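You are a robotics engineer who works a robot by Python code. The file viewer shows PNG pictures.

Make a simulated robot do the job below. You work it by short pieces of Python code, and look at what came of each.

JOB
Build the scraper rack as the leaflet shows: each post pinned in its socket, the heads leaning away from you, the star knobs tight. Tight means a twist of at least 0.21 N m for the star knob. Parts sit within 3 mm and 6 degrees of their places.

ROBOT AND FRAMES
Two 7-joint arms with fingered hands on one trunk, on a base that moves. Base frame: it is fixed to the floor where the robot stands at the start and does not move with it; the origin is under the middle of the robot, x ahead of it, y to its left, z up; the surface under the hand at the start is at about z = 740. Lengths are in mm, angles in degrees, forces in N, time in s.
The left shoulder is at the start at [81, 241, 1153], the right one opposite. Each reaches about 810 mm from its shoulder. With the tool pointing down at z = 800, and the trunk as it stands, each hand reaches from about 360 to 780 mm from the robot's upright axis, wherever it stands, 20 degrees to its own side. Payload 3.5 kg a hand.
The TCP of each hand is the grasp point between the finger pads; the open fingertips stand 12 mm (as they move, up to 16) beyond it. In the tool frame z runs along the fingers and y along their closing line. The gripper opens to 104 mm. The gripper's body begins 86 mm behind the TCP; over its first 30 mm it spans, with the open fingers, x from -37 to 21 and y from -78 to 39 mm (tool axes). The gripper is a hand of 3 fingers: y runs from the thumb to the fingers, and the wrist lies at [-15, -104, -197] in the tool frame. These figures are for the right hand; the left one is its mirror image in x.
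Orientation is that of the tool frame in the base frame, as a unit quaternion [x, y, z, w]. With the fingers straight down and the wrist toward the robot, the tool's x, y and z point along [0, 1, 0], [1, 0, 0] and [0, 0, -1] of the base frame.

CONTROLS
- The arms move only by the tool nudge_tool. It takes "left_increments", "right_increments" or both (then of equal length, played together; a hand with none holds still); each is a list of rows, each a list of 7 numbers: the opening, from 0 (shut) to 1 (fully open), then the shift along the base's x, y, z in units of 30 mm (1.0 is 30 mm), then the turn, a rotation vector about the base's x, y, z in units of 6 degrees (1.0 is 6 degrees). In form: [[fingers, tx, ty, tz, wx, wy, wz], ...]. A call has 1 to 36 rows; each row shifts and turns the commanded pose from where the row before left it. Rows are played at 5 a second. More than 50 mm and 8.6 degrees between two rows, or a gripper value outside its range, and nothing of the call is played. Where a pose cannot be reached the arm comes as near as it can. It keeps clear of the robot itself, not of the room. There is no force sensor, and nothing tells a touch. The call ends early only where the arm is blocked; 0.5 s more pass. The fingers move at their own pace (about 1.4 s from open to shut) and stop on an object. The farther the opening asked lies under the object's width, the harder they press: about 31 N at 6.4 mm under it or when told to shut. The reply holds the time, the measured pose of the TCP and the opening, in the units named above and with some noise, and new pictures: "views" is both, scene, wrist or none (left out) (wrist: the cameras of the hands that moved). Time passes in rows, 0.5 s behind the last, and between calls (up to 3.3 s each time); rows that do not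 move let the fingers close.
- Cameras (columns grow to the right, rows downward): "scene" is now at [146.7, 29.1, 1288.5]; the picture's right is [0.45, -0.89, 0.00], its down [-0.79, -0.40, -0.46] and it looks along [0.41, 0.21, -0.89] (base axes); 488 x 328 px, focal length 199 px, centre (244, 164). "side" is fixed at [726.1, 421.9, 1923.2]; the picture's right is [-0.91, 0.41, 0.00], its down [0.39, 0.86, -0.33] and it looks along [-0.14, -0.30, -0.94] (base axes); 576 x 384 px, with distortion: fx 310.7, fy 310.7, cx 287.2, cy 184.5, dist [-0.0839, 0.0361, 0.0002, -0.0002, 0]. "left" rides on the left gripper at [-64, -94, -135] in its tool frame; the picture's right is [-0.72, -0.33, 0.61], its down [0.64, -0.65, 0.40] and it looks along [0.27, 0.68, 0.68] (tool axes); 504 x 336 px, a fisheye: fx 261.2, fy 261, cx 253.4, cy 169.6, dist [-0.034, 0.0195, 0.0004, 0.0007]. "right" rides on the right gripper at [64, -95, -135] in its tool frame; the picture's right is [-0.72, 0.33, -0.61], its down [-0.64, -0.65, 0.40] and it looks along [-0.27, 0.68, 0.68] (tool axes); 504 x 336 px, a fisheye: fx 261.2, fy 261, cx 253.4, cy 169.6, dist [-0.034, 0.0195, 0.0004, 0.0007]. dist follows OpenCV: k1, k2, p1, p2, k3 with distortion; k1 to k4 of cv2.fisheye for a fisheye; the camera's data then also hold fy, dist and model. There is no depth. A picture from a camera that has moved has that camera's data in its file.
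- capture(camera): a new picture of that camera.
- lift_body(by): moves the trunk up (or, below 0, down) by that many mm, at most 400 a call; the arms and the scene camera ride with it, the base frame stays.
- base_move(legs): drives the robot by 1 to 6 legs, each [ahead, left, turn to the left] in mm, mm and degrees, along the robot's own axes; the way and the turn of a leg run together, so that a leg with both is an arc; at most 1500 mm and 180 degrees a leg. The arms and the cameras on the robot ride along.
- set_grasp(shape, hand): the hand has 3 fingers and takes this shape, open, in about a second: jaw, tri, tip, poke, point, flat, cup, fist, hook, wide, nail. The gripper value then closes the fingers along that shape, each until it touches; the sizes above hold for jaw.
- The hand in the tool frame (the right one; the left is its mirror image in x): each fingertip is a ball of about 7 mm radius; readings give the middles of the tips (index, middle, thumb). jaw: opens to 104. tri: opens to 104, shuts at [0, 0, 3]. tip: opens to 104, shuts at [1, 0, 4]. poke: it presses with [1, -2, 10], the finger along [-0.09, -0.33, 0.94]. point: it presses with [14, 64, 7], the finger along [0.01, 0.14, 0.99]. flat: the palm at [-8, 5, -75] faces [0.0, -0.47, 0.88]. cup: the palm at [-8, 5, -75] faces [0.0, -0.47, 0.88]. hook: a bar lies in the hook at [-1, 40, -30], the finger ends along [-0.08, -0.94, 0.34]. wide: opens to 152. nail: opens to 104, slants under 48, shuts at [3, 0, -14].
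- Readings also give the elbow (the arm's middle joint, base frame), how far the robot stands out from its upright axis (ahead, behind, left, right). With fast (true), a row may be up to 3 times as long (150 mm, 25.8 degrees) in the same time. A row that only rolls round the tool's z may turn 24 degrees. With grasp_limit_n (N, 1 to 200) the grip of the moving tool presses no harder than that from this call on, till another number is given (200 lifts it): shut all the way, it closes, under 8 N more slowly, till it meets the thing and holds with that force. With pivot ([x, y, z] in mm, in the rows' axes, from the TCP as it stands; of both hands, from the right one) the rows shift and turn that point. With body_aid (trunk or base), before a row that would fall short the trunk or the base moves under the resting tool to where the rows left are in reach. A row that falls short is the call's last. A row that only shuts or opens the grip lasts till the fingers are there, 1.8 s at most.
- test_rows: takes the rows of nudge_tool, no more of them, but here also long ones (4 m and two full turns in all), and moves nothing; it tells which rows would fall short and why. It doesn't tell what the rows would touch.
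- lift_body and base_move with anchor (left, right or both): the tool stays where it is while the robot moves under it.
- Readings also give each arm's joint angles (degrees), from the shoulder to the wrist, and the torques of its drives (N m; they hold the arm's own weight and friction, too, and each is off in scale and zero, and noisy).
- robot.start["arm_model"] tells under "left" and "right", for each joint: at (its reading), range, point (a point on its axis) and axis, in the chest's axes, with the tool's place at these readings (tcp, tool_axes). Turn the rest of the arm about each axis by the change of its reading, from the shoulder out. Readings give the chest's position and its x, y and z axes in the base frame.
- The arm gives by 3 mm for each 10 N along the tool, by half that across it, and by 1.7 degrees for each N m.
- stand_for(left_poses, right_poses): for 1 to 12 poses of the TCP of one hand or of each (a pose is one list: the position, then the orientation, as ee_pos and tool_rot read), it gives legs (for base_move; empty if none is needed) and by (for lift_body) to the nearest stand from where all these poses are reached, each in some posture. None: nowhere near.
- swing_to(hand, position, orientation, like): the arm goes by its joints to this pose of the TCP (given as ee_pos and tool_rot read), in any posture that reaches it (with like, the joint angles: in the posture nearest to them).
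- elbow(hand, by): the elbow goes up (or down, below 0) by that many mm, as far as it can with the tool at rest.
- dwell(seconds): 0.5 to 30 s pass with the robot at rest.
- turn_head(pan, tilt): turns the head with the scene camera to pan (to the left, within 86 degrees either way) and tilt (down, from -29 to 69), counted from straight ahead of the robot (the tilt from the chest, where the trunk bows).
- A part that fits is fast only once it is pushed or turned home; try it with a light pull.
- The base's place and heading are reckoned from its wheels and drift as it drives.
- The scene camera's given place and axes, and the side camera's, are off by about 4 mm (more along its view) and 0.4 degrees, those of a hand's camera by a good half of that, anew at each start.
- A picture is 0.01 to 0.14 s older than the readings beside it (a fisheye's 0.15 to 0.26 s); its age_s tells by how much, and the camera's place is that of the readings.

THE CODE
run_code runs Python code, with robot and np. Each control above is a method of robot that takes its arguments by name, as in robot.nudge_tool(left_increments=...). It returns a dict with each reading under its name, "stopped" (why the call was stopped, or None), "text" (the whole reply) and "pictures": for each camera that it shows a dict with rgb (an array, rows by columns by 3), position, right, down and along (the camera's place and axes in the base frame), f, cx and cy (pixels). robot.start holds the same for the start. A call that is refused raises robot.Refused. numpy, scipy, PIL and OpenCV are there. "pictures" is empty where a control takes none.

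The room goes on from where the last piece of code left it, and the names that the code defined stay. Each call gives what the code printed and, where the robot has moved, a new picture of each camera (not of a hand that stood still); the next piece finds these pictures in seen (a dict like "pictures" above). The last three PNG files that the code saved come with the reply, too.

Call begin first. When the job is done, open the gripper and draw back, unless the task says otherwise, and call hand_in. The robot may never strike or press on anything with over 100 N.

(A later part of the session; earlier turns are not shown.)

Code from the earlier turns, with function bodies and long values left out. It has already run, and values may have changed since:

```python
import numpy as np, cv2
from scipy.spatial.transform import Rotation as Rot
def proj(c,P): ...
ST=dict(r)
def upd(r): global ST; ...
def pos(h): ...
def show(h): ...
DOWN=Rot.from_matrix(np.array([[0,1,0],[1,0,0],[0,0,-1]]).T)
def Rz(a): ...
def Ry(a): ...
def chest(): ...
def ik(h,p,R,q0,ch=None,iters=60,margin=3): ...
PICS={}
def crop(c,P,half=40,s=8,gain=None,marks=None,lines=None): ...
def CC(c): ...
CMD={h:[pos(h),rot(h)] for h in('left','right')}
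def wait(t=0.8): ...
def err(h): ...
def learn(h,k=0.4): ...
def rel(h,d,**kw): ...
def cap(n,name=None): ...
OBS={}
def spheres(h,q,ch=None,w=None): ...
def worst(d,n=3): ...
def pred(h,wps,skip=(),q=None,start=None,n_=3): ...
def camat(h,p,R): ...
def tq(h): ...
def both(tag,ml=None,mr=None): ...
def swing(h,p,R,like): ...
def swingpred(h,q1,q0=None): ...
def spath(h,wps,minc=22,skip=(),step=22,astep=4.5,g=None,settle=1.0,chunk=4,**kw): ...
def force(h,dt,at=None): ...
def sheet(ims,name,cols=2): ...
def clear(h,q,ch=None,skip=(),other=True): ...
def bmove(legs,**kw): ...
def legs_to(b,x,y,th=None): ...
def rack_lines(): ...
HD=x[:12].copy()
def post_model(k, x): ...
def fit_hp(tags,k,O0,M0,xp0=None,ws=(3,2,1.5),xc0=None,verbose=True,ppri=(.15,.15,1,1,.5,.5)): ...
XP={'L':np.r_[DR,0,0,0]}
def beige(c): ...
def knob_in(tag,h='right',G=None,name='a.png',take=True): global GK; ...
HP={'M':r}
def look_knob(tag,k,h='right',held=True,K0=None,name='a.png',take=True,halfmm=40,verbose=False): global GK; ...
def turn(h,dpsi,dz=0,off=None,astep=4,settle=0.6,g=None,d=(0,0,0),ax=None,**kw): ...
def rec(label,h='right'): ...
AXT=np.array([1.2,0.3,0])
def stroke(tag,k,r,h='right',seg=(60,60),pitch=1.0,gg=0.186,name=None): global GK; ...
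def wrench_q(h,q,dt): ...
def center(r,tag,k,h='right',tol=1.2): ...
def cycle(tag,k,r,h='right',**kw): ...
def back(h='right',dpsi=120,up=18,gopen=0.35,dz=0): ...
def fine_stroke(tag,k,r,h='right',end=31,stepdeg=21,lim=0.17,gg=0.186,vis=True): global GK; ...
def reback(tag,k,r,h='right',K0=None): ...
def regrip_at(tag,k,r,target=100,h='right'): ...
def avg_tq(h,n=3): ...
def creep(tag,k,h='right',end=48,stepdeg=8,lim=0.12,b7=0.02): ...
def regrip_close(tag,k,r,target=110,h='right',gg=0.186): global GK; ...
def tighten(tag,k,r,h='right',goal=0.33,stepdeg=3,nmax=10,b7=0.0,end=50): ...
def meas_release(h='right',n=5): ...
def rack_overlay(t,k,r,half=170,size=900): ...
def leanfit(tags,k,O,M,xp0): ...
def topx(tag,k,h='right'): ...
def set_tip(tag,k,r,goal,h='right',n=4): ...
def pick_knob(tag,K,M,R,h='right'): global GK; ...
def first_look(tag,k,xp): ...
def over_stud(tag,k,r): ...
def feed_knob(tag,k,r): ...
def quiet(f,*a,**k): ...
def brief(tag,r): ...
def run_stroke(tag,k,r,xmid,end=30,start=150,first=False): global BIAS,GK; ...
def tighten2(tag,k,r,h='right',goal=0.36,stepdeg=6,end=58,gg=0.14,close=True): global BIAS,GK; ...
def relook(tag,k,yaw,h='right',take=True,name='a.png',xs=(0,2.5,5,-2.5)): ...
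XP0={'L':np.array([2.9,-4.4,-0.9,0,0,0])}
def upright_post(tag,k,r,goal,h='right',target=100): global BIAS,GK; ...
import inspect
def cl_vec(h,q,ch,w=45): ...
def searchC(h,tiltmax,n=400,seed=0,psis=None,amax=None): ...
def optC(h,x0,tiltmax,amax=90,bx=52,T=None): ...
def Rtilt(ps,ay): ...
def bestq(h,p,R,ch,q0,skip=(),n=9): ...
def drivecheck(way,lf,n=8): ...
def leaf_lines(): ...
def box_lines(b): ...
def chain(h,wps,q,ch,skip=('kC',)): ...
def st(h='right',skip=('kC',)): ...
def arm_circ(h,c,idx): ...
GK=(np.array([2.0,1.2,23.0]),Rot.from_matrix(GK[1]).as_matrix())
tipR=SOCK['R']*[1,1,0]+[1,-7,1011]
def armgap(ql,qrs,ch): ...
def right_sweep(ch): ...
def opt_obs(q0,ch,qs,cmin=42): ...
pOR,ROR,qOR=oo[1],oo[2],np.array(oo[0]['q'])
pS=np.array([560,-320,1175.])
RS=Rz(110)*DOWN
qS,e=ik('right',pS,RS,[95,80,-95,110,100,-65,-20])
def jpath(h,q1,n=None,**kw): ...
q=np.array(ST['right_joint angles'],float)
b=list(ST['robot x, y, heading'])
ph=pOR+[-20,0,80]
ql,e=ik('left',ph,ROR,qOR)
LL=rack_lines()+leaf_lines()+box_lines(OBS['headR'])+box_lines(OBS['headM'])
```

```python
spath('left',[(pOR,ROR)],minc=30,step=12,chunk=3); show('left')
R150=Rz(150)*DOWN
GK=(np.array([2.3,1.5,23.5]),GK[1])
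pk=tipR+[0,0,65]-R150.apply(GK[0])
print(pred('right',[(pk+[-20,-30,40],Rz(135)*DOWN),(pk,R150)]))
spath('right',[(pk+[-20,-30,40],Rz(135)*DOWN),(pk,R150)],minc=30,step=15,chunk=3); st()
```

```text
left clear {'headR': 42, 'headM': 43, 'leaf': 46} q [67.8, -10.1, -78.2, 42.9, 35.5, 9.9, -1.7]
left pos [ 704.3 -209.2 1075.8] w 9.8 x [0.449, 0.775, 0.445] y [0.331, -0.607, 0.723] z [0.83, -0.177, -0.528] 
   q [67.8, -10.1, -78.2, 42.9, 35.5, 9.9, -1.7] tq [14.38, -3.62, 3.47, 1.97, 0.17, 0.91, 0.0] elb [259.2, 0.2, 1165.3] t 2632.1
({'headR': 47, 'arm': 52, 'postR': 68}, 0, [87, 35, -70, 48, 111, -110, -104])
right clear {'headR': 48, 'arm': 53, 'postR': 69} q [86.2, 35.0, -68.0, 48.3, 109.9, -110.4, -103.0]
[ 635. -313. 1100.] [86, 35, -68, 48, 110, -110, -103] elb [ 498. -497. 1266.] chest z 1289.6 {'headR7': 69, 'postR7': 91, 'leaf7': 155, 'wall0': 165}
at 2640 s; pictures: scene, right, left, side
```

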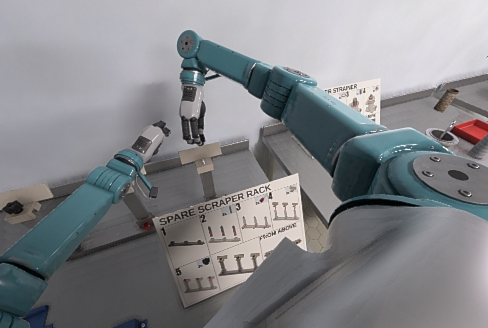

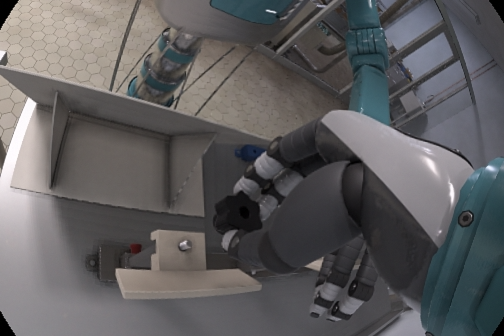

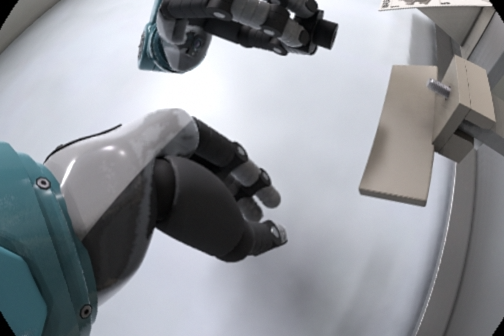

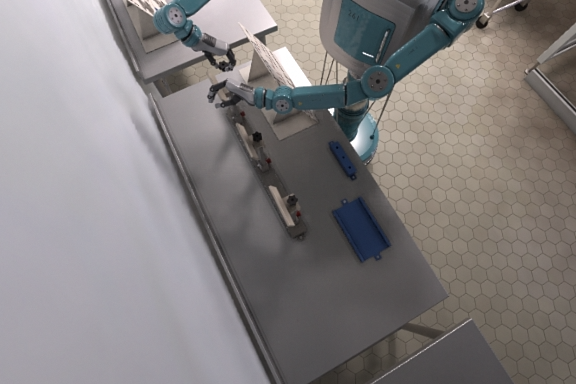

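```python
upd(robot.elbow(hand='right',by=45)); wait(0.6); st()
c0=camat('left',*CMD['left']); cp=c0['position']; off=CMD['left'][1].inv().apply(cp-CMD['left'][0])
best=[]
rs=np.random.RandomState(0); qs_,E=right_sweep(chest()); S=[spheres('right',q,None,43) for q in qs_]; C2=np.vstack([s[0] for s in S]); r2=np.concatenate([s[1] for s in S])
for i in range(500):
    R=Rot.from_rotvec(rs.randn(3)*9,degrees=True)*CMD['left'][1]; cpi=cp+rs.randn(3)*[18,18,6]; p=cpi-R.apply(off); c=camat('left',p,R)
    uv=proj(c,np.array([tipR,tipR+[0,0,-75]])); v=tipR-cpi; d=np.linalg.norm(v)
    if uv[0,1]<75 or np.hypot(*(uv[1]-[253,170]))>245 or v[2]/d<-0.3: continue
    q,e=ik('left',p,R,ST['left_joint angles'],iters=20,margin=7)
    if e>1: continue
    cl=clear('left',q,other=False); C,rr=spheres('left',q); cl['arm']=int((np.linalg.norm(C[:,None]-C2[None],axis=2)-rr[:,None]-r2[None]).min())
    if min(cl.values())>=30: best.append((d-min(cl.values())*0.7,p,R,uv.round().tolist(),round(d),(v/d).round(2),worst(cl),q.round()))
best.sort(key=lambda a:a[0])
for x in best[:6]: print(x[1].round(),x[3:])
```

```text
[ 636. -314. 1100.] [99, 36, -100, 48, 132, -101, -109] elb [ 497. -500. 1301.] chest z 1289.3 {'headR7': 70, 'postR7': 92, 'leaf7': 154, 'wall0': 165}
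[ 704. -207. 1053.] ([[398.0, 77.0], [475.0, 129.0]], 189, array([ 0.5, -0.8, -0.2]), {'headR': 32, 'headM': 34, 'arm': 34}, array([  77.,  -13., -100.,   34.,   36.,   15.,   24.]))
[ 700. -210. 1072.] ([[401.0, 80.0], [483.0, 119.0]], 196, array([ 0.5, -0.8, -0.2]), {'arm': 35, 'headM': 39, 'headR': 39}, array([ 76., -11., -96.,  34.,  31.,  23.,  17.]))
[ 681. -212. 1077.] ([[408.0, 108.0], [486.0, 149.0]], 200, array([ 0.6, -0.8, -0.2]), {'leaf': 31, 'arm': 32, 'headR': 36}, array([ 69.,  -5., -84.,  49.,  31.,  15.,   7.]))
[ 667. -190. 1074.] ([[412.0, 101.0], [481.0, 147.0]], 214, array([ 0.7, -0.7, -0.2]), {'leaf': 30, 'headM': 45, 'arm': 46}, array([ 58.,  -1., -66.,  65.,  28.,  -6.,  -4.]))
at 2642 s; pictures: scene, side
```

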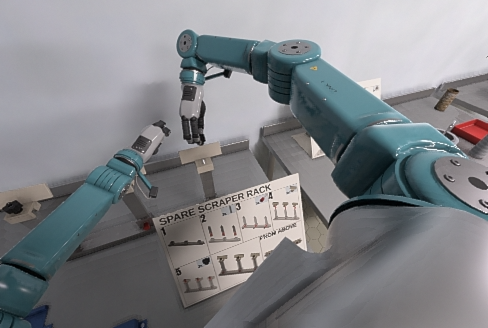

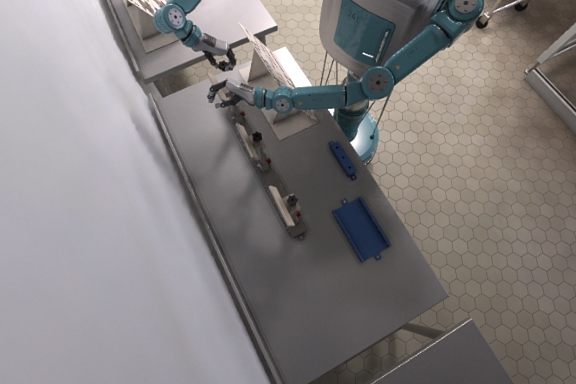

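```python
pOR,ROR=best[1][1],best[1][2]
spath('left',[(pOR,ROR)],minc=28,step=8,astep=3,chunk=3)
learn('right')
r=first_look('R0','R',[1,-6,-1,0,1.5,0])
print(r['xp'],r['d'],r['rv'],r['top'])
```

```text
left clear {'headR': 38, 'headM': 39, 'leaf': 47} q [74.9, -11.2, -93.7, 35.1, 29.2, 21.7, 16.7]
coarse [-1.  -2.2 -2.1]
{'R0r': (138, 0.44), 'R0l': (277, 0.31)}
ceiling hole - post top [0.16, 0.37, 0.28] rot [-0.6  4.1  0.3] | post [ 1.5 -7.4 -1.  -0.6  0.9 -1.1] cams [-0.1, -0.3, -0.7, -0.0, -0.0, 0.0, 0.0, 0.2, 0.5, -0.0, 0.0, 0.0]
[ 1.5 -7.4 -1.  -0.6  0.9 -1.1] [0.2 0.4 0.3] [-0.6  4.1  0.3] [ 635.5 -315.4  986. ]
at 2644 s; pictures: scene, left, side, a.png
```

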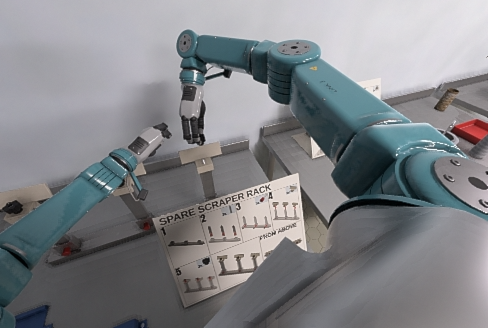

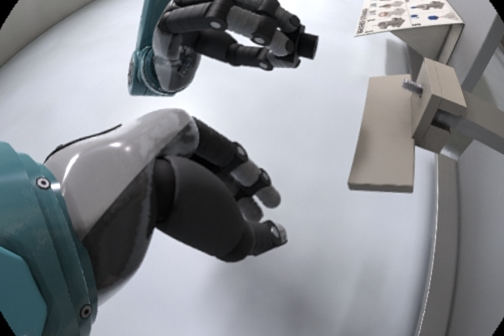

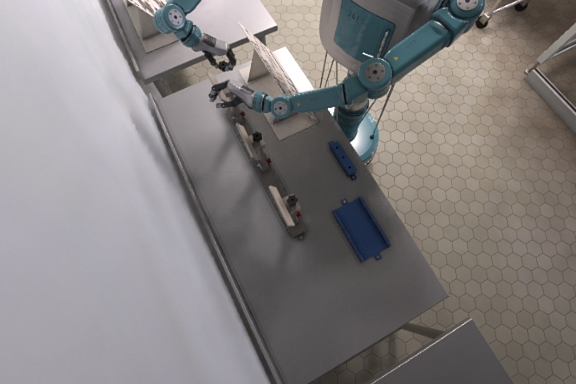

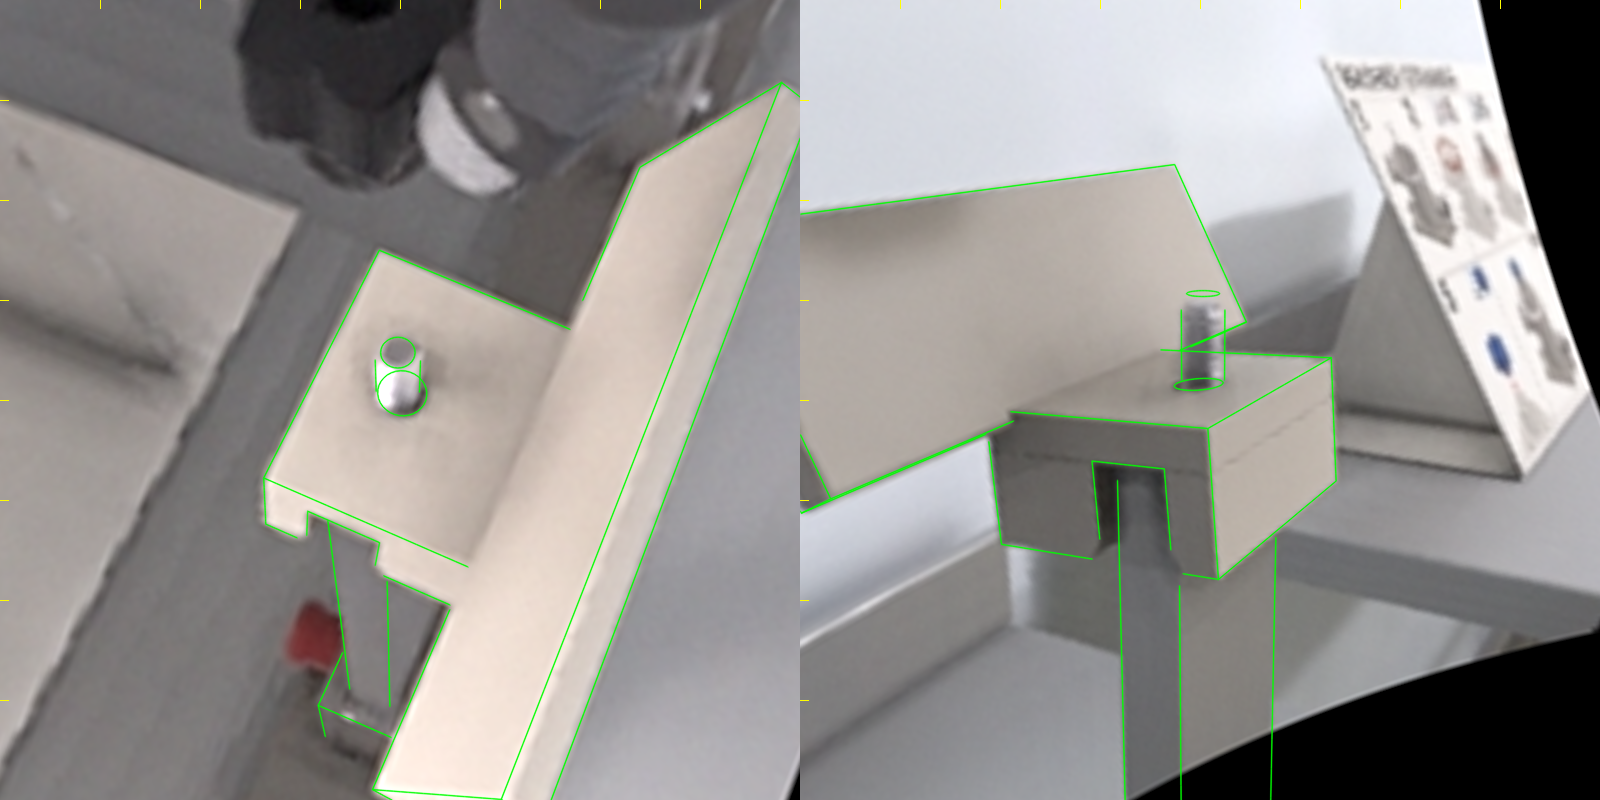

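```python
r=over_stud('R1','R',r); brief('R1',r); print(worst(clear('right',ST['right_joint angles'],skip=('headR','postR'))))
```

```text
R1a n [142, 249] [31, 17] knob-tip [-0.75, -3.25, 8.91] tilt [-1.0, 1.2] yaw 54.0 gap 25.95 | head [0.5, -0.3, 0.1] [-0.6, 4.0, 0.1] | tip [635.7, -314.9, 1011.0] in tool [5.0, 0.8, 23.9]
R1b n [135, 249] [59, 31] knob-tip [-0.36, 0.13, 2.51] tilt [0.6, 0.8] yaw 59.5 gap 19.43 | head [-0.1, 0.5, 0.4] [-0.6, 3.9, 0.3] | tip [636.2, -315.5, 1011.0] in tool [5.8, 0.2, 24.1]
R1 n [130, 252] [60, 31] knob-tip [-0.37, 0.08, 2.55] tilt [0.7, 0.9] yaw 59.4 gap 19.44 | head [-0.1, 0.4, 0.4] [-0.6, 3.9, 0.2] | tip [636.2, -315.5, 1011.0] in tool [5.8, 0.2, 24.0]
R1 t 2649 psi 150 gap 19.44 yaw 59.4 tipx 636.2 head [-0.1, 0.4, 0.4] [-0.6, 3.9, 0.2] J7 0.04 q3,q6 -102.2 -96.6
{'arm': 37, 'leaf': 125, 'headM': 146}
at 2649 s; pictures: scene, right, side, a.png
```

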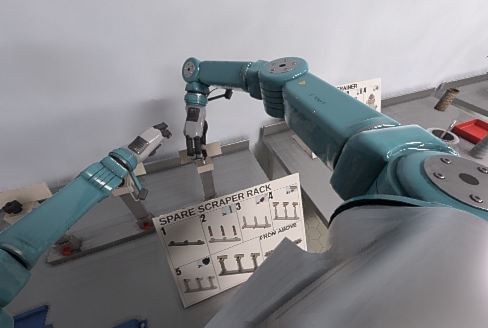

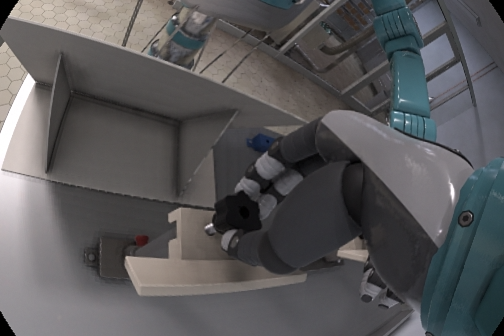

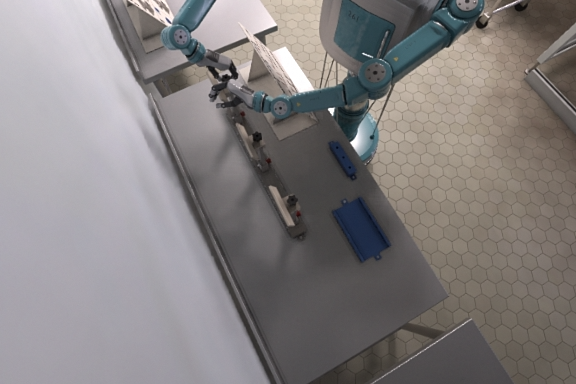

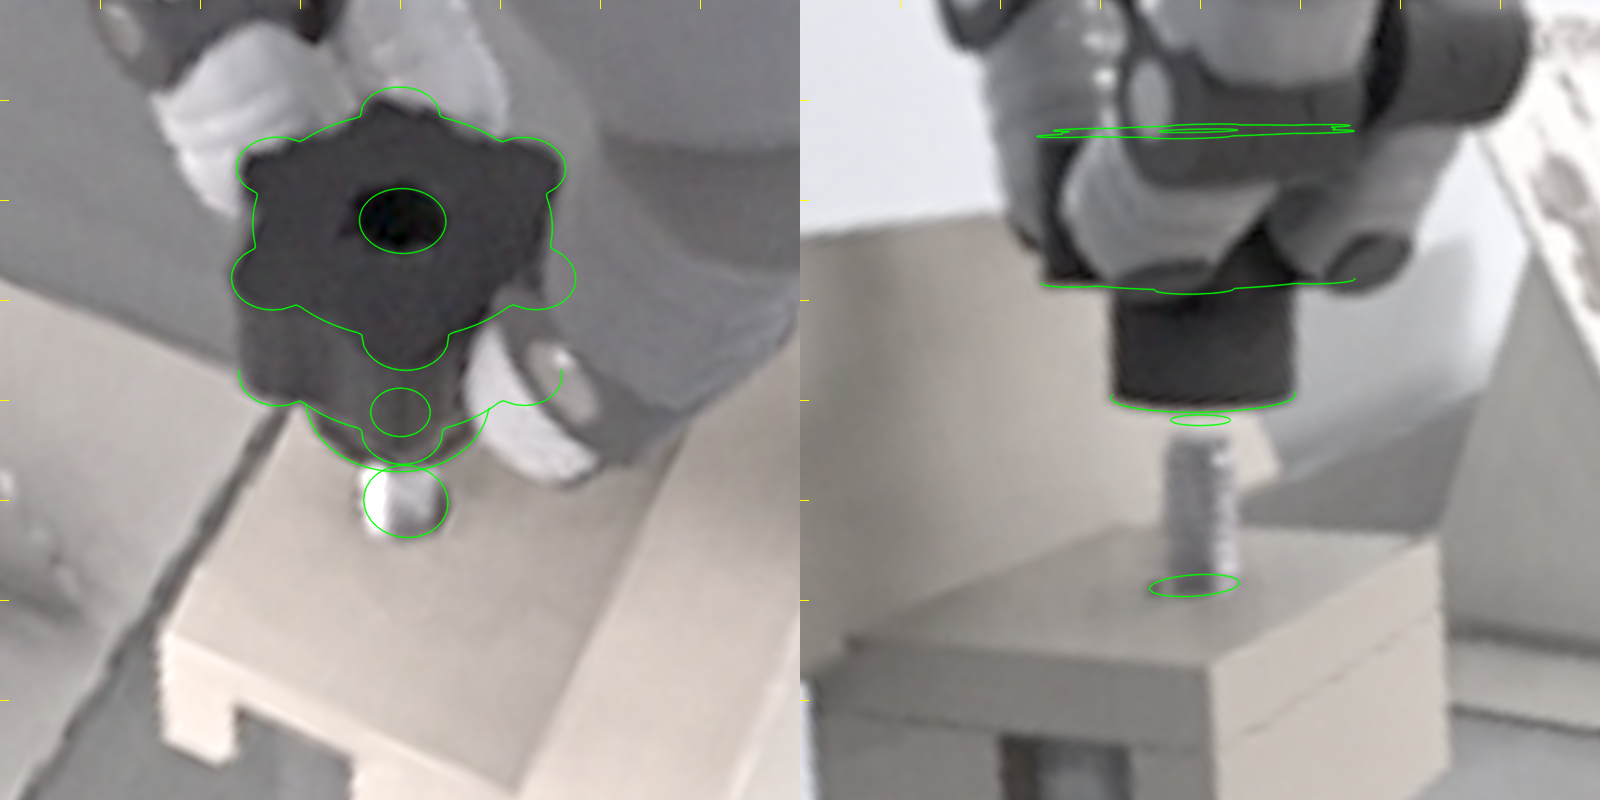

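```python
print(GK[0], ST['right_fingertips'], r['x'] if 'x' in r else r.keys())
for t in ('R1r','R1l'): print(t, r['cams'][t]['position']-CC(PICS[t])['position'])
```

```text
[ 5.8  0.2 24. ] [[8.5, 20.4, 4.7], [-9.4, 17.0, 3.6], [0.2, -18.4, 1.3]] dict_keys(['O', 'M', 'top', 'Mp', 'xp', 'xc', 'cams', 'k', 'tags', 'd', 'rv', 'K', 'MK', 'tip', 'dk', 'tilt', 'yaw', 'gap'])
R1r [-0.  -0.9 -2.1]
R1l [-0.1  0.6  0.8]
at 2649 s; pictures: none, as the robot has not moved
```

```python
print(AXT)
r=feed_knob('R2','R',r); brief('R2',r)
```

```text
[1.2 0.3 0. ]
R20 n [99, 251] [69, 29] knob-tip [-0.68, 0.99, 1.59] tilt [1.6, 1.3] yaw 59.0 gap 19.18 | head [1.0, -1.6, -0.4] [-0.5, 4.2, -0.5] | tip [634.9, -314.1, 1011.0] in tool [5.6, 2.8, 24.1]
   >> cmd -2.0 F [-0.1 -0.  -0.1]
R21 n [124, 244] [67, 26] knob-tip [0.18, 0.07, -0.66] tilt [0.2, 0.5] yaw 58.3 gap 16.54 | head [-0.1, 0.5, 0.1] [-0.4, 4.1, 0.1] | tip [635.8, -315.3, 1011.0] in tool [6.2, 0.8, 24.4]
   >> cmd -4.0 F [-0.2  0.1 -0.2]
R22 n [135, 237] [65, 25] knob-tip [-0.25, -0.81, -1.32] tilt [0.4, 0.8] yaw 59.6 gap 15.56 | head [0.2, 0.1, 0.4] [-0.8, 4.0, 0.1] | tip [636.1, -315.3, 1011.0] in tool [6.8, 0.8, 24.0]
   >> cmd -6.0 F [ 0.1 -0.4  3. ]
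R2 n [134, 241] [64, 25] knob-tip [-0.21, -0.86, -1.27] tilt [0.2, 1.1] yaw 59.6 gap 15.59 | head [0.2, 0.1, 0.4] [-0.8, 4.0, 0.1] | tip [636.1, -315.3, 1011.0] in tool [6.8, 0.7, 23.9]
R2 t 2654 psi 150 gap 15.59 yaw 59.6 tipx 636.1 head [0.2, 0.1, 0.4] [-0.8, 4.0, 0.1] J7 -0.04 q3,q6 -102.1 -96.5
at 2654 s; pictures: scene, right, side, a.png
```

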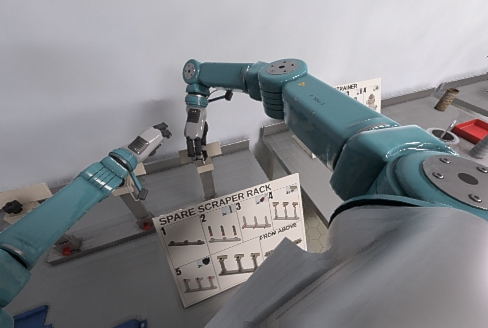

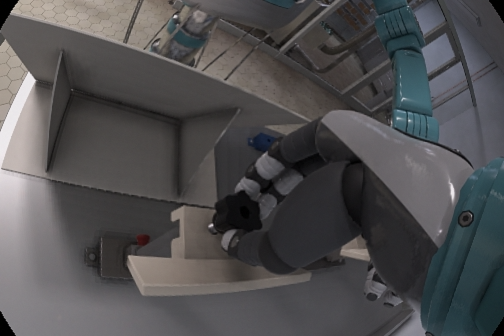

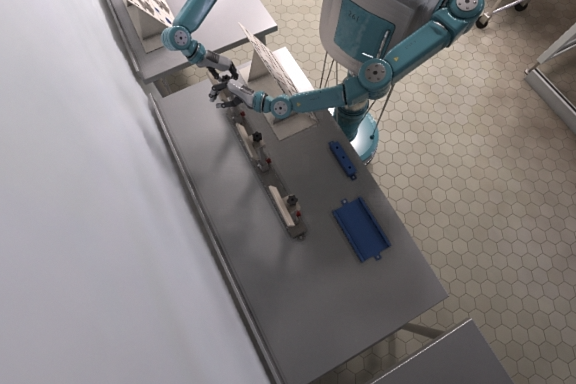

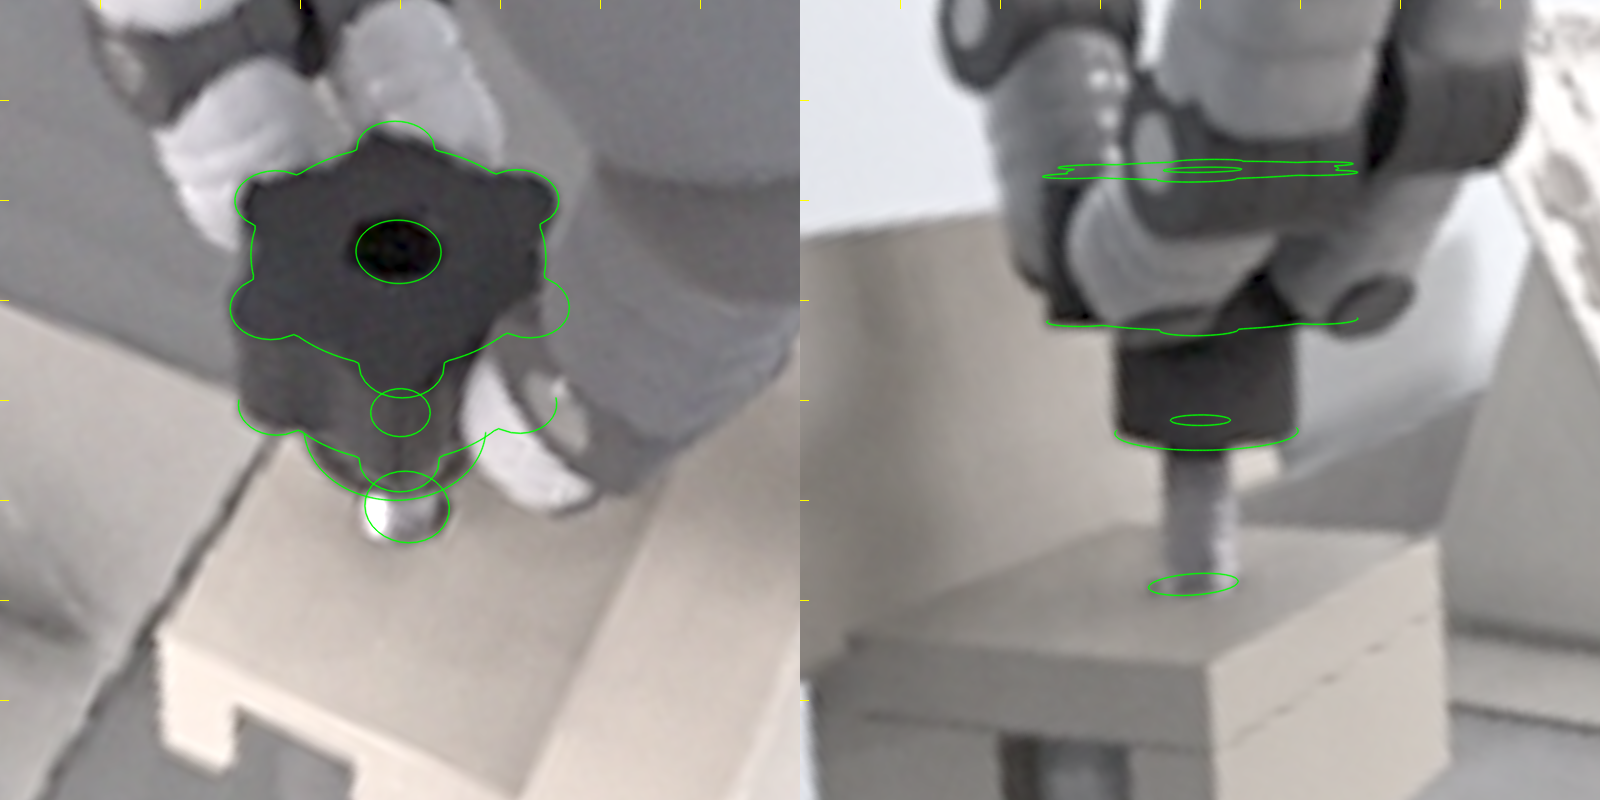

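```python
rel('right',[0,0,1.6],step=1,free=False,check=False,settle=0.5)
d=-r['Mp'][:,:2]@r['dk'][:2]
rel('right',d*0.9,step=1,free=False,check=False,settle=0.6)
r=look_knob('R3','R',name=None)
t0=avg_tq('right',2).mean(0); z0=CMD['right'][0][2]
for i in range(4):
    d=-r['Mp'][:,:2]@r['dk'][:2]*(0.5 if np.hypot(*r['dk'][:2])>0.35 else 0)
    rel('right',d+[0,0,-0.9],step=1,free=False,check=False,settle=0.6); F=force('right',tq('right')-t0)
    r=look_knob('R3%d'%i,'R',name='a.png' ); print('   >> cmd',round(CMD['right'][0][2]-z0,1),'F',F)
    if F[2]>2 or np.linalg.norm(F)>4: break
```

```text
R3 n [138, 240] [64, 27] knob-tip [-0.35, -0.82, -1.5] tilt [0.1, 1.1] yaw 59.7 gap 15.62 | head [0.1, 0.2, 0.2] [-0.6, 4.0, 0.1] | tip [636.3, -315.3, 1011.0] in tool [6.7, 0.8, 24.4]
R30 n [133, 225] [67, 27] knob-tip [-0.59, 0.13, -3.06] tilt [-0.7, 1.0] yaw 57.4 gap 14.26 | head [0.3, -0.1, -0.1] [-0.6, 4.0, 0.1] | tip [635.5, -315.0, 1011.0] in tool [6.4, 0.5, 23.7]
   >> cmd -0.9 F [-0.2  0.3 -1.1]
R31 n [133, 229] [65, 26] knob-tip [-0.69, 0.85, -3.53] tilt [-0.4, 1.0] yaw 58.5 gap 13.38 | head [0.1, 0.3, 0.4] [-0.6, 4.1, 0.1] | tip [635.7, -315.3, 1011.0] in tool [6.7, 1.4, 24.0]
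   >> cmd -1.8 F [-0.1  0.2 -0.8]
R32 n [133, 220] [66, 29] knob-tip [0.06, 0.39, -5.07] tilt [-0.8, 1.1] yaw 58.4 gap 11.91 | head [0.1, 0.3, 0.3] [-0.5, 4.1, 0.0] | tip [636.3, -315.2, 1011.0] in tool [6.3, 0.7, 24.3]
   >> cmd -2.7 F [-0.3  0.6 -0.9]
R33 n [135, 219] [61, 30] knob-tip [0.51, -0.18, -4.97] tilt [-0.7, 1.2] yaw 2.5 gap 11.82 | head [0.5, -0.3, 0.5] [-0.6, 4.2, 0.0] | tip [636.2, -315.3, 1011.0] in tool [4.7, 0.8, 24.0]
   >> cmd -3.6 F [ 0.   0.5 -0.6]
at 2661 s; pictures: scene, right, side, a.png
```

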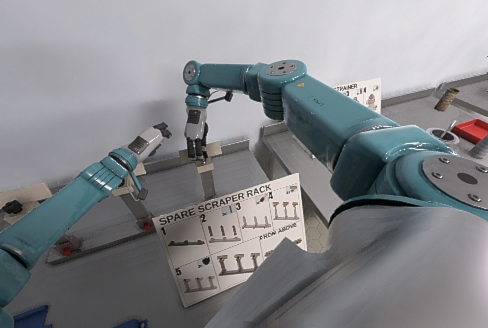

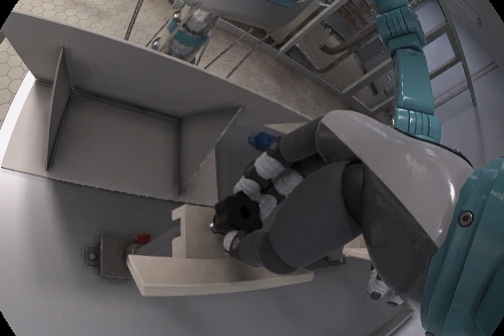

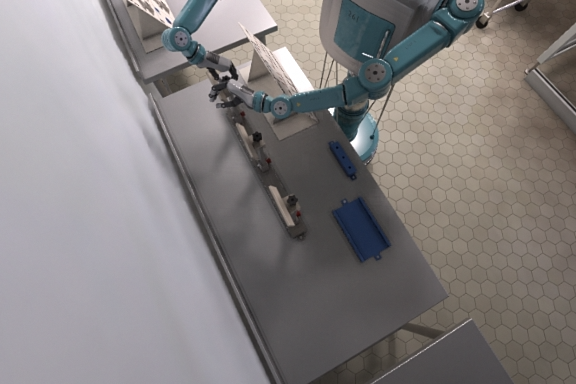

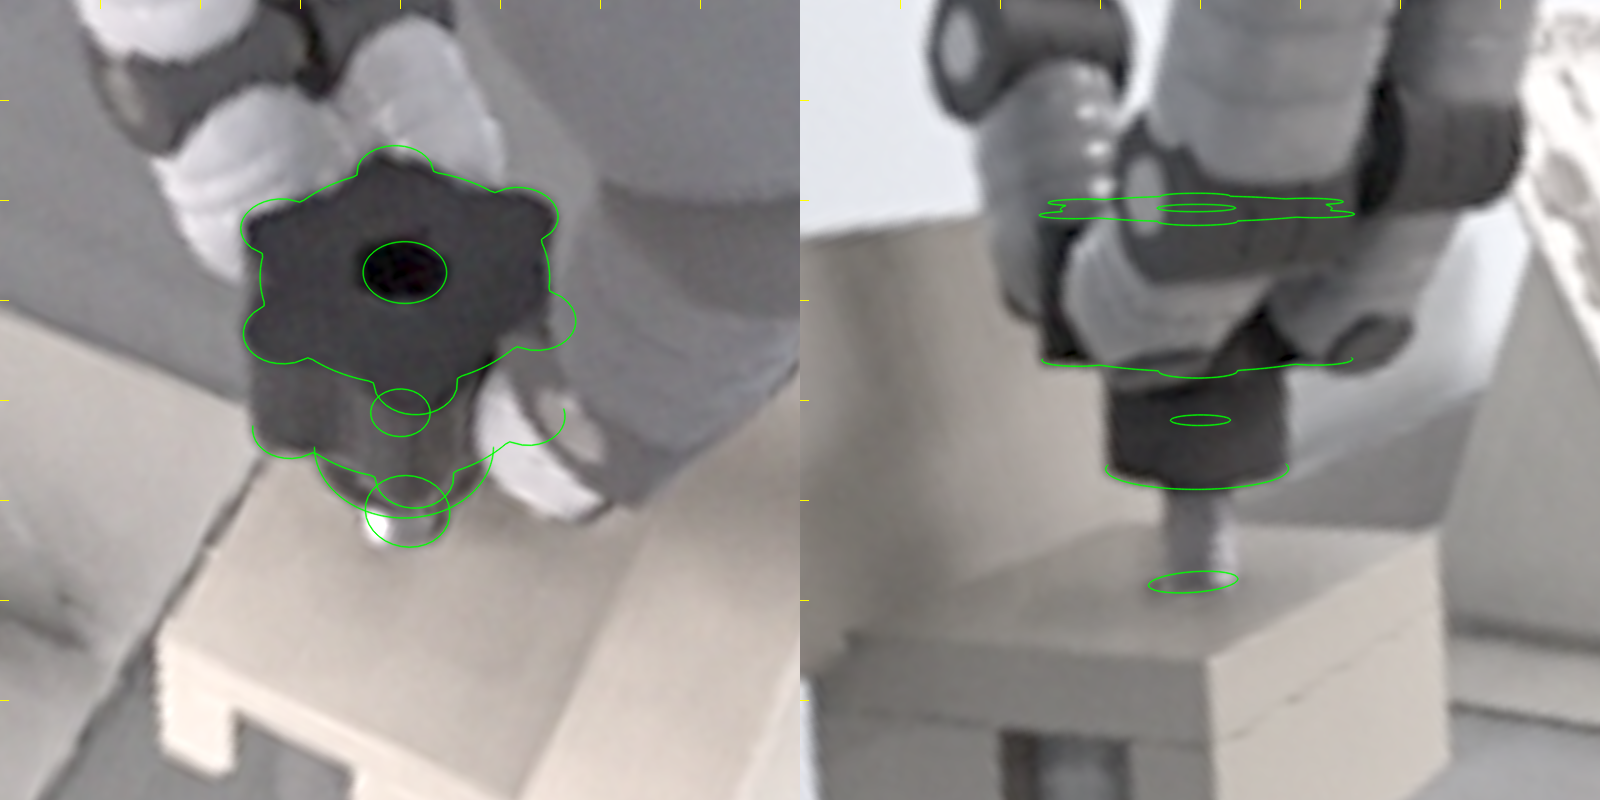

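```python
r=feed_knob('R4','R',r); brief('R4',r); print(ST['right_fingertips'],pos('right'),CMD['right'][0])
```

```text
R40 n [135, 217] [62, 27] knob-tip [-0.0, 0.03, -6.48] tilt [-0.8, 0.1] yaw 59.8 gap 10.23 | head [0.4, -0.0, 0.6] [-0.6, 4.2, 0.2] | tip [636.5, -315.3, 1011.0] in tool [6.1, 1.8, 24.5]
   >> cmd -2.0 F [-0.1  0.1 -0.4]
R41 n [137, 211] [61, 28] knob-tip [-0.21, 0.08, -8.9] tilt [-1.8, 0.7] yaw 58.0 gap 8.10 | head [0.2, 0.2, 0.3] [-0.6, 4.1, 0.1] | tip [636.7, -315.4, 1011.0] in tool [5.0, 1.5, 24.8]
   >> cmd -4.0 F [-0.1 -0.  -0.2]
R42 n [132, 201] [63, 30] knob-tip [0.22, 0.07, -11.72] tilt [-1.2, 0.5] yaw 59.6 gap 5.39 | head [0.3, -0.0, 0.2] [-0.7, 4.0, 0.1] | tip [635.8, -315.3, 1011.0] in tool [4.7, -0.2, 23.6]
   >> cmd -6.0 F [-0.2  0.1 -0.3]
R43 n [133, 207] [62, 26] knob-tip [0.28, 0.2, -12.56] tilt [0.2, -0.4] yaw 59.0 gap 4.29 | head [0.4, -0.2, 0.5] [-0.8, 4.0, 0.1] | tip [636.1, -315.3, 1011.0] in tool [6.0, 1.1, 24.2]
   >> cmd -7.1 F [-0.5  0.2 -0. ]
R44 n [90, 208] [62, 27] knob-tip [-1.07, 2.13, -12.62] tilt [0.3, 0.1] yaw 59.4 gap 5.27 | head [1.0, -1.5, -0.7] [-0.3, 4.1, -0.0] | tip [635.0, -314.0, 1011.0] in tool [4.0, 2.0, 23.8]
   >> cmd -8.2 F [-0.3 -0.6  2.9]
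R4 n [95, 211] [64, 27] knob-tip [-1.06, 2.07, -12.57] tilt [0.3, 0.1] yaw 59.6 gap 5.26 | head [1.0, -1.5, -0.6] [-0.3, 4.1, -0.0] | tip [635.0, -314.0, 1011.0] in tool [4.1, 2.0, 23.7]
R4 t 2668 psi 150 gap 5.26 yaw 59.6 tipx 635.0 head [1.0, -1.5, -0.6] [-0.3, 4.1, -0.0] J7 -0.05 q3,q6 -101.6 -95.8
[[7.6, 21.1, 3.9], [-9.1, 16.9, 3.3], [-0.1, -18.4, 2.7]] [ 637.8 -309.7 1022.2] [ 640.  -311.3 1021.8]
at 2668 s; pictures: scene, right, side, a.png
```

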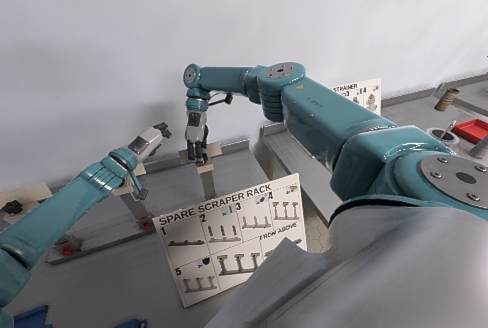

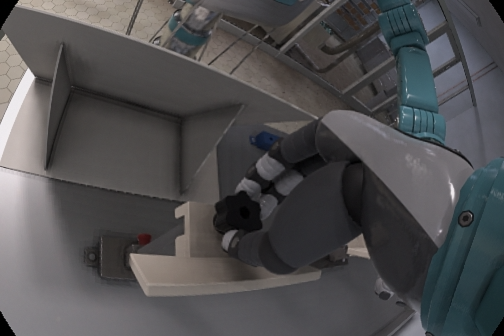

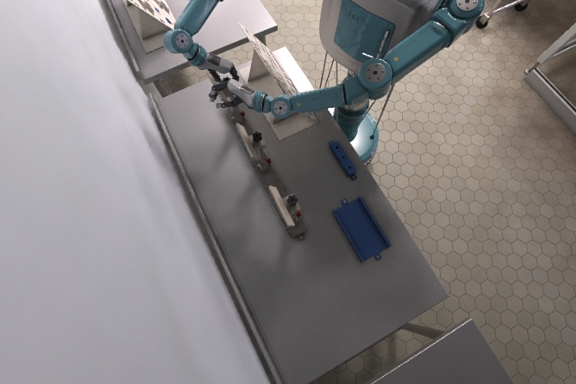

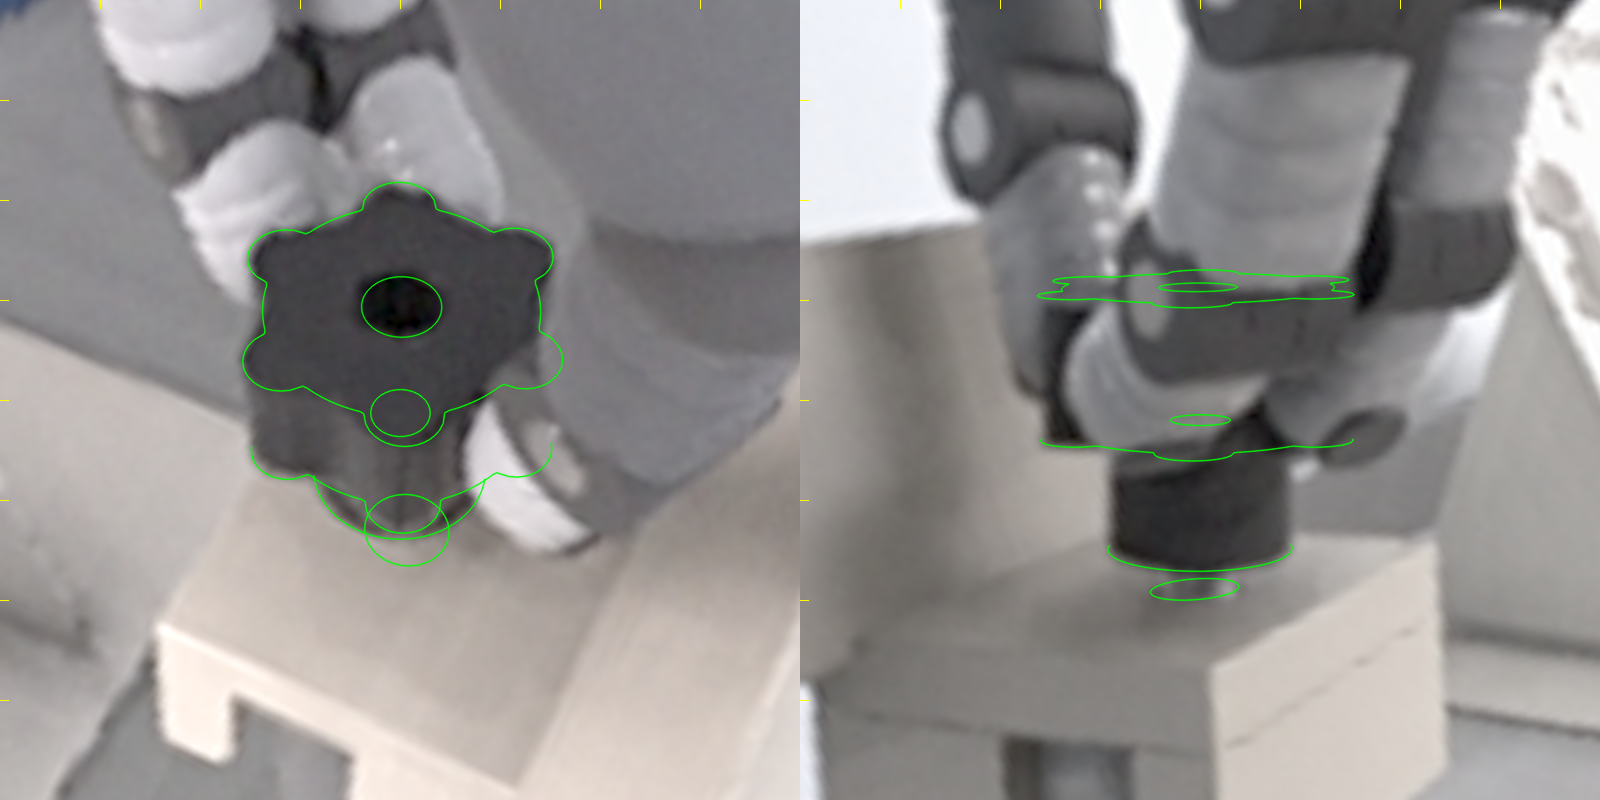

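```python
rel('right',[0,0,0.5],step=1,free=False,check=False,settle=0.6)
r=look_knob('R5','R',name=None); t0=avg_tq('right',2).mean(0)
K0=r['K'].copy(); Mk=r['MK']
for i in range(4):
    turn('right',-30,dz=-1.25*30/360,off=[4.7,0.8,0],astep=5,settle=0.6); Mk=Rz(-30).as_matrix()@Mk
    r=look_knob('R5%d'%i,'R',held=False,K0=(K0,Mk),name='a.png'); Mk=r['MK']; brief('R5%d'%i,r); print('    err',err('right'),worst(clear('right',ST['right_joint angles'],skip=('headR','postR')),2))
    if np.linalg.norm(err('right')[0])>3.5: break
```

```text
R5 n [132, 211] [60, 28] knob-tip [0.77, -0.58, -13.0] tilt [0.4, -0.1] yaw 59.0 gap 4.32 | head [0.9, -0.9, 0.0] [-0.7, 4.0, 0.2] | tip [635.6, -314.7, 1011.0] in tool [5.5, 0.8, 25.0]
R50 n [204, 205] [64, 37] knob-tip [0.86, -0.16, -11.1] tilt [0.6, -0.4] yaw 31.6 gap 4.19 | head [0.9, -0.6, 2.1] [-0.7, 3.9, -0.1] | tip [636.1, -314.7, 1011.0] in tool [4.9, -0.7, 22.6]
R50 t 2672 psi 120 gap 4.19 yaw 31.6 tipx 636.1 head [0.9, -0.6, 2.1] [-0.7, 3.9, -0.1] J7 0.00 q3,q6 -101.2 -72.7
    err (array([-0.6,  1.3,  0.3]), array([-0.1,  0. , -0.2])) {'arm': 39, 'headM': 134}
R51 n [147, 202] [61, 28] knob-tip [0.61, -0.1, -11.24] tilt [-0.3, -1.4] yaw 58.9 gap 3.97 | head [1.0, -0.7, 2.1] [-0.6, 4.5, -0.6] | tip [636.0, -314.6, 1010.8] in tool [4.4, 1.1, 21.6]
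R51 t 2674 psi 90 gap 3.97 yaw 58.9 tipx 636.0 head [1.0, -0.7, 2.1] [-0.6, 4.5, -0.6] J7 -0.01 q3,q6 -106.1 -48.4
    err (array([-0.7, -0.2, -0.9]), array([ 0. ,  0. , -0.1])) {'arm': 38, 'headM': 135}
R52 n [103, 69] [44, 34] knob-tip [2.54, 1.47, -12.32] tilt [-4.4, -2.3] yaw 30.4 gap 4.01 | head [-1.0, -1.3, 1.3] [-0.2, 4.2, -0.4] | tip [636.0, -313.7, 1011.0] in tool [2.8, 2.0, 24.6]
R52 t 2676 psi 60 gap 4.01 yaw 30.4 tipx 636.0 head [-1.0, -1.3, 1.3] [-0.2, 4.2, -0.4] J7 -0.06 q3,q6 -122.8 -30.9
    err (array([-1.1,  2.5,  1.2]), array([ 0.3, -0.2,  0.2])) {'arm': 40, 'leaf': 131}
R53 n [109, 135] [32, 22] knob-tip [-2.47, 1.47, -11.97] tilt [-6.7, -2.9] yaw 4.3 gap 2.74 | head [-2.3, 0.1, 2.6] [-0.8, 5.2, -2.0] | tip [637.2, -314.5, 1011.0] in tool [7.6, -0.4, 24.0]
R53 t 2679 psi 30 gap 2.74 yaw 4.3 tipx 637.2 head [-2.3, 0.1, 2.6] [-0.8, 5.2, -2.0] J7 0.07 q3,q6 -119.4 -47.8
    err (array([-0.1, -0. ,  1.2]), array([-0.1,  0.1, -0. ])) {'arm': 50, 'leaf': 124}
at 2679 s; pictures: scene, right, side, a.png
```

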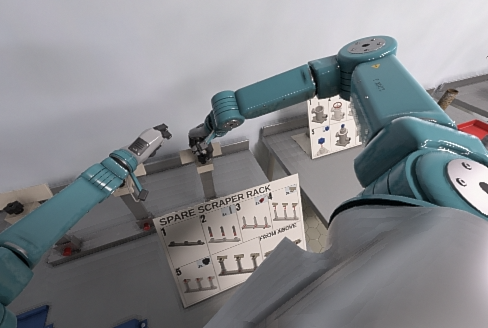

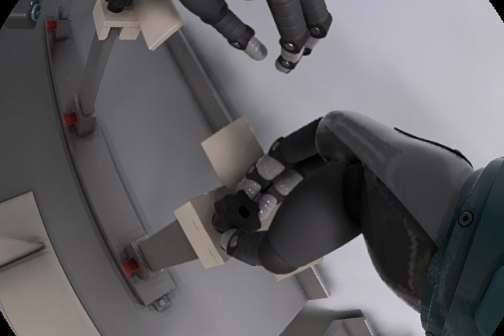

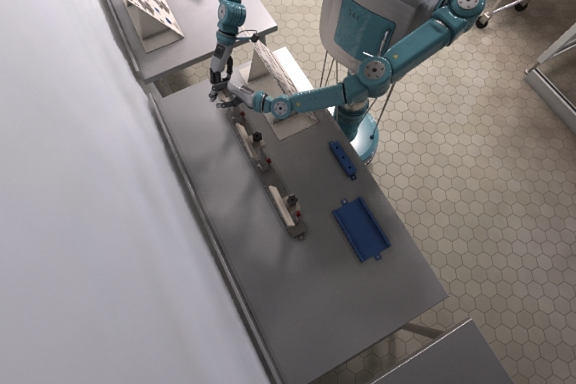

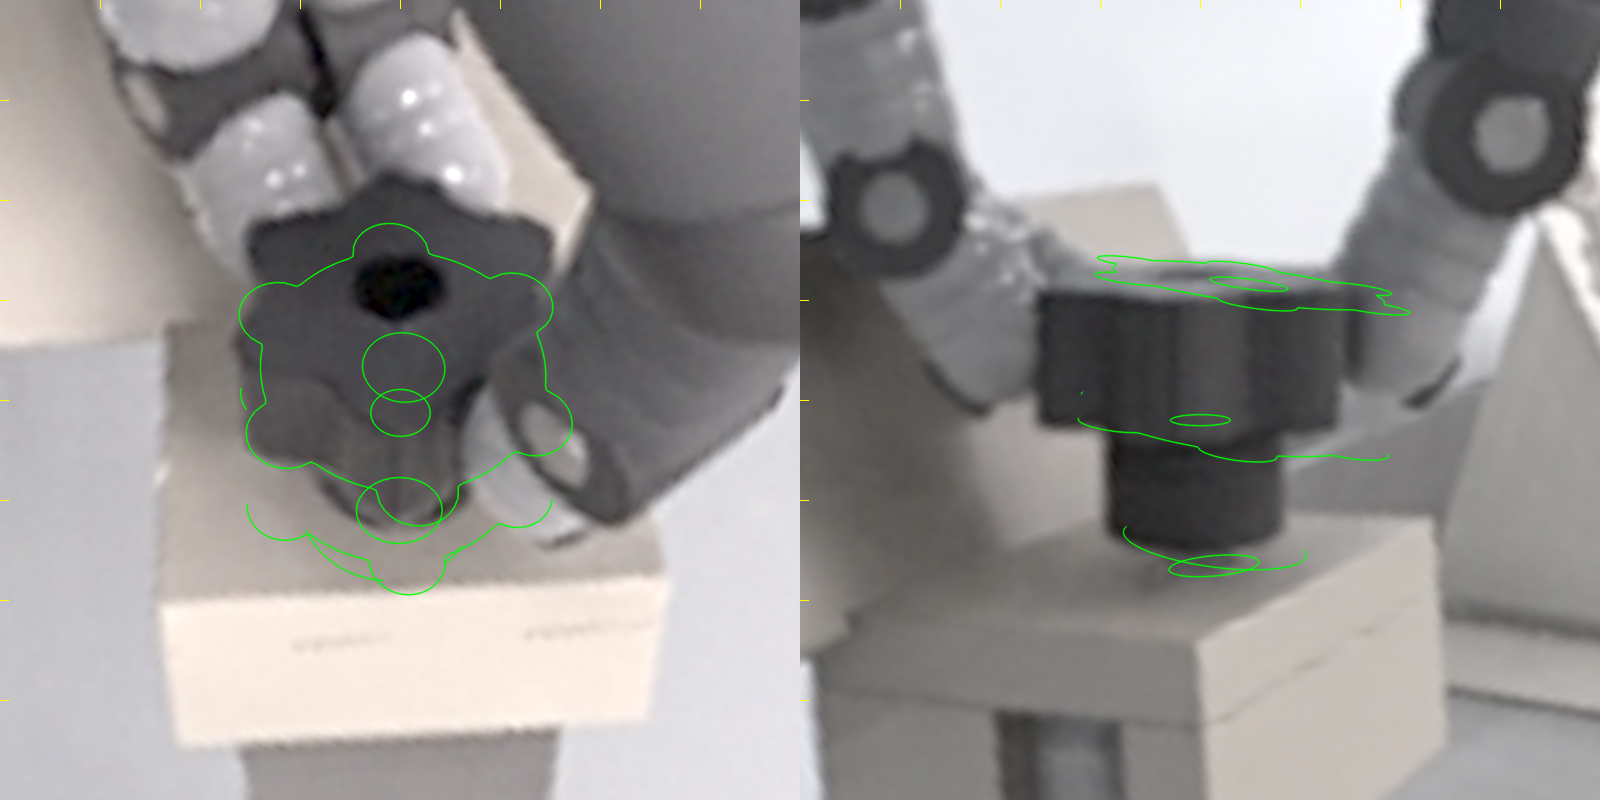

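```python
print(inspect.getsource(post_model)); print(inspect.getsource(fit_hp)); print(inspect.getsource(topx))
def refit(tag,k,yaw,gap,tilt=4,h='right',xs=(0,2.5,5,-2.5),zs=(0,1.5),take=False,name='a.png'):
    o='left'
    if take: both(tag); PICS[tag+'l']['tips_'+h]=np.array(ST[h+'_fingertips'])
    best=None; base=XP0[k]
    for lx in xs:
      for dz in zs:
        xp=base.copy(); xp[4]=lx; xp[5]=0; xp[2]+=dz; C,Ms,top,Mp=post_model(k,xp); XP[k]=xp; HP[k]=dict(O=top+Mp[:,2]*(HD[4]+0.5),M=Mp@Ry(tilt).as_matrix())
        r=quiet(look_knob,tag,k,h,held=False,K0=(HP[k]['O']+[0,0,gap],Rz(yaw).as_matrix()),take=False,name=None); sc=sum(eval(quiet.log.split(' n ')[-1].split(' knob-tip')[0].replace('] [',',')))
        if best is None or sc>best[0]: best=(sc,r,xp)
    r=best[1]; HP[k]=dict(O=r['O'],M=r['M']); XP[k]=best[2].copy(); XP[k][4:]=r['xp'][4:]
    r=look_knob(tag,k,h,held=False,K0=(r['K'],r['MK']),take=False,name=name); print('xp',r['xp'],'cams',r['xc'].round(1).tolist()); return r
XP0['R']=np.array([1.5,-7.4,-1,-0.6,0,0])
r=refit('R53','R',0,3.9)
```

```text
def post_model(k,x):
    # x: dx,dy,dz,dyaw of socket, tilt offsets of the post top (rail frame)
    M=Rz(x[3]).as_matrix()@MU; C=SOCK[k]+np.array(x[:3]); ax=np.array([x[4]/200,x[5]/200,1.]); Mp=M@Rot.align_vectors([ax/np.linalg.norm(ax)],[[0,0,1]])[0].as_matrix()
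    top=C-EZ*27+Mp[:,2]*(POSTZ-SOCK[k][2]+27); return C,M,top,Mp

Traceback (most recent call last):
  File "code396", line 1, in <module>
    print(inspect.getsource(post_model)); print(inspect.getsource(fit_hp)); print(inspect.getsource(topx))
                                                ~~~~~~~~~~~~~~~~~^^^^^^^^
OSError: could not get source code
at 2679 s; pictures: none, as the robot has not moved
```

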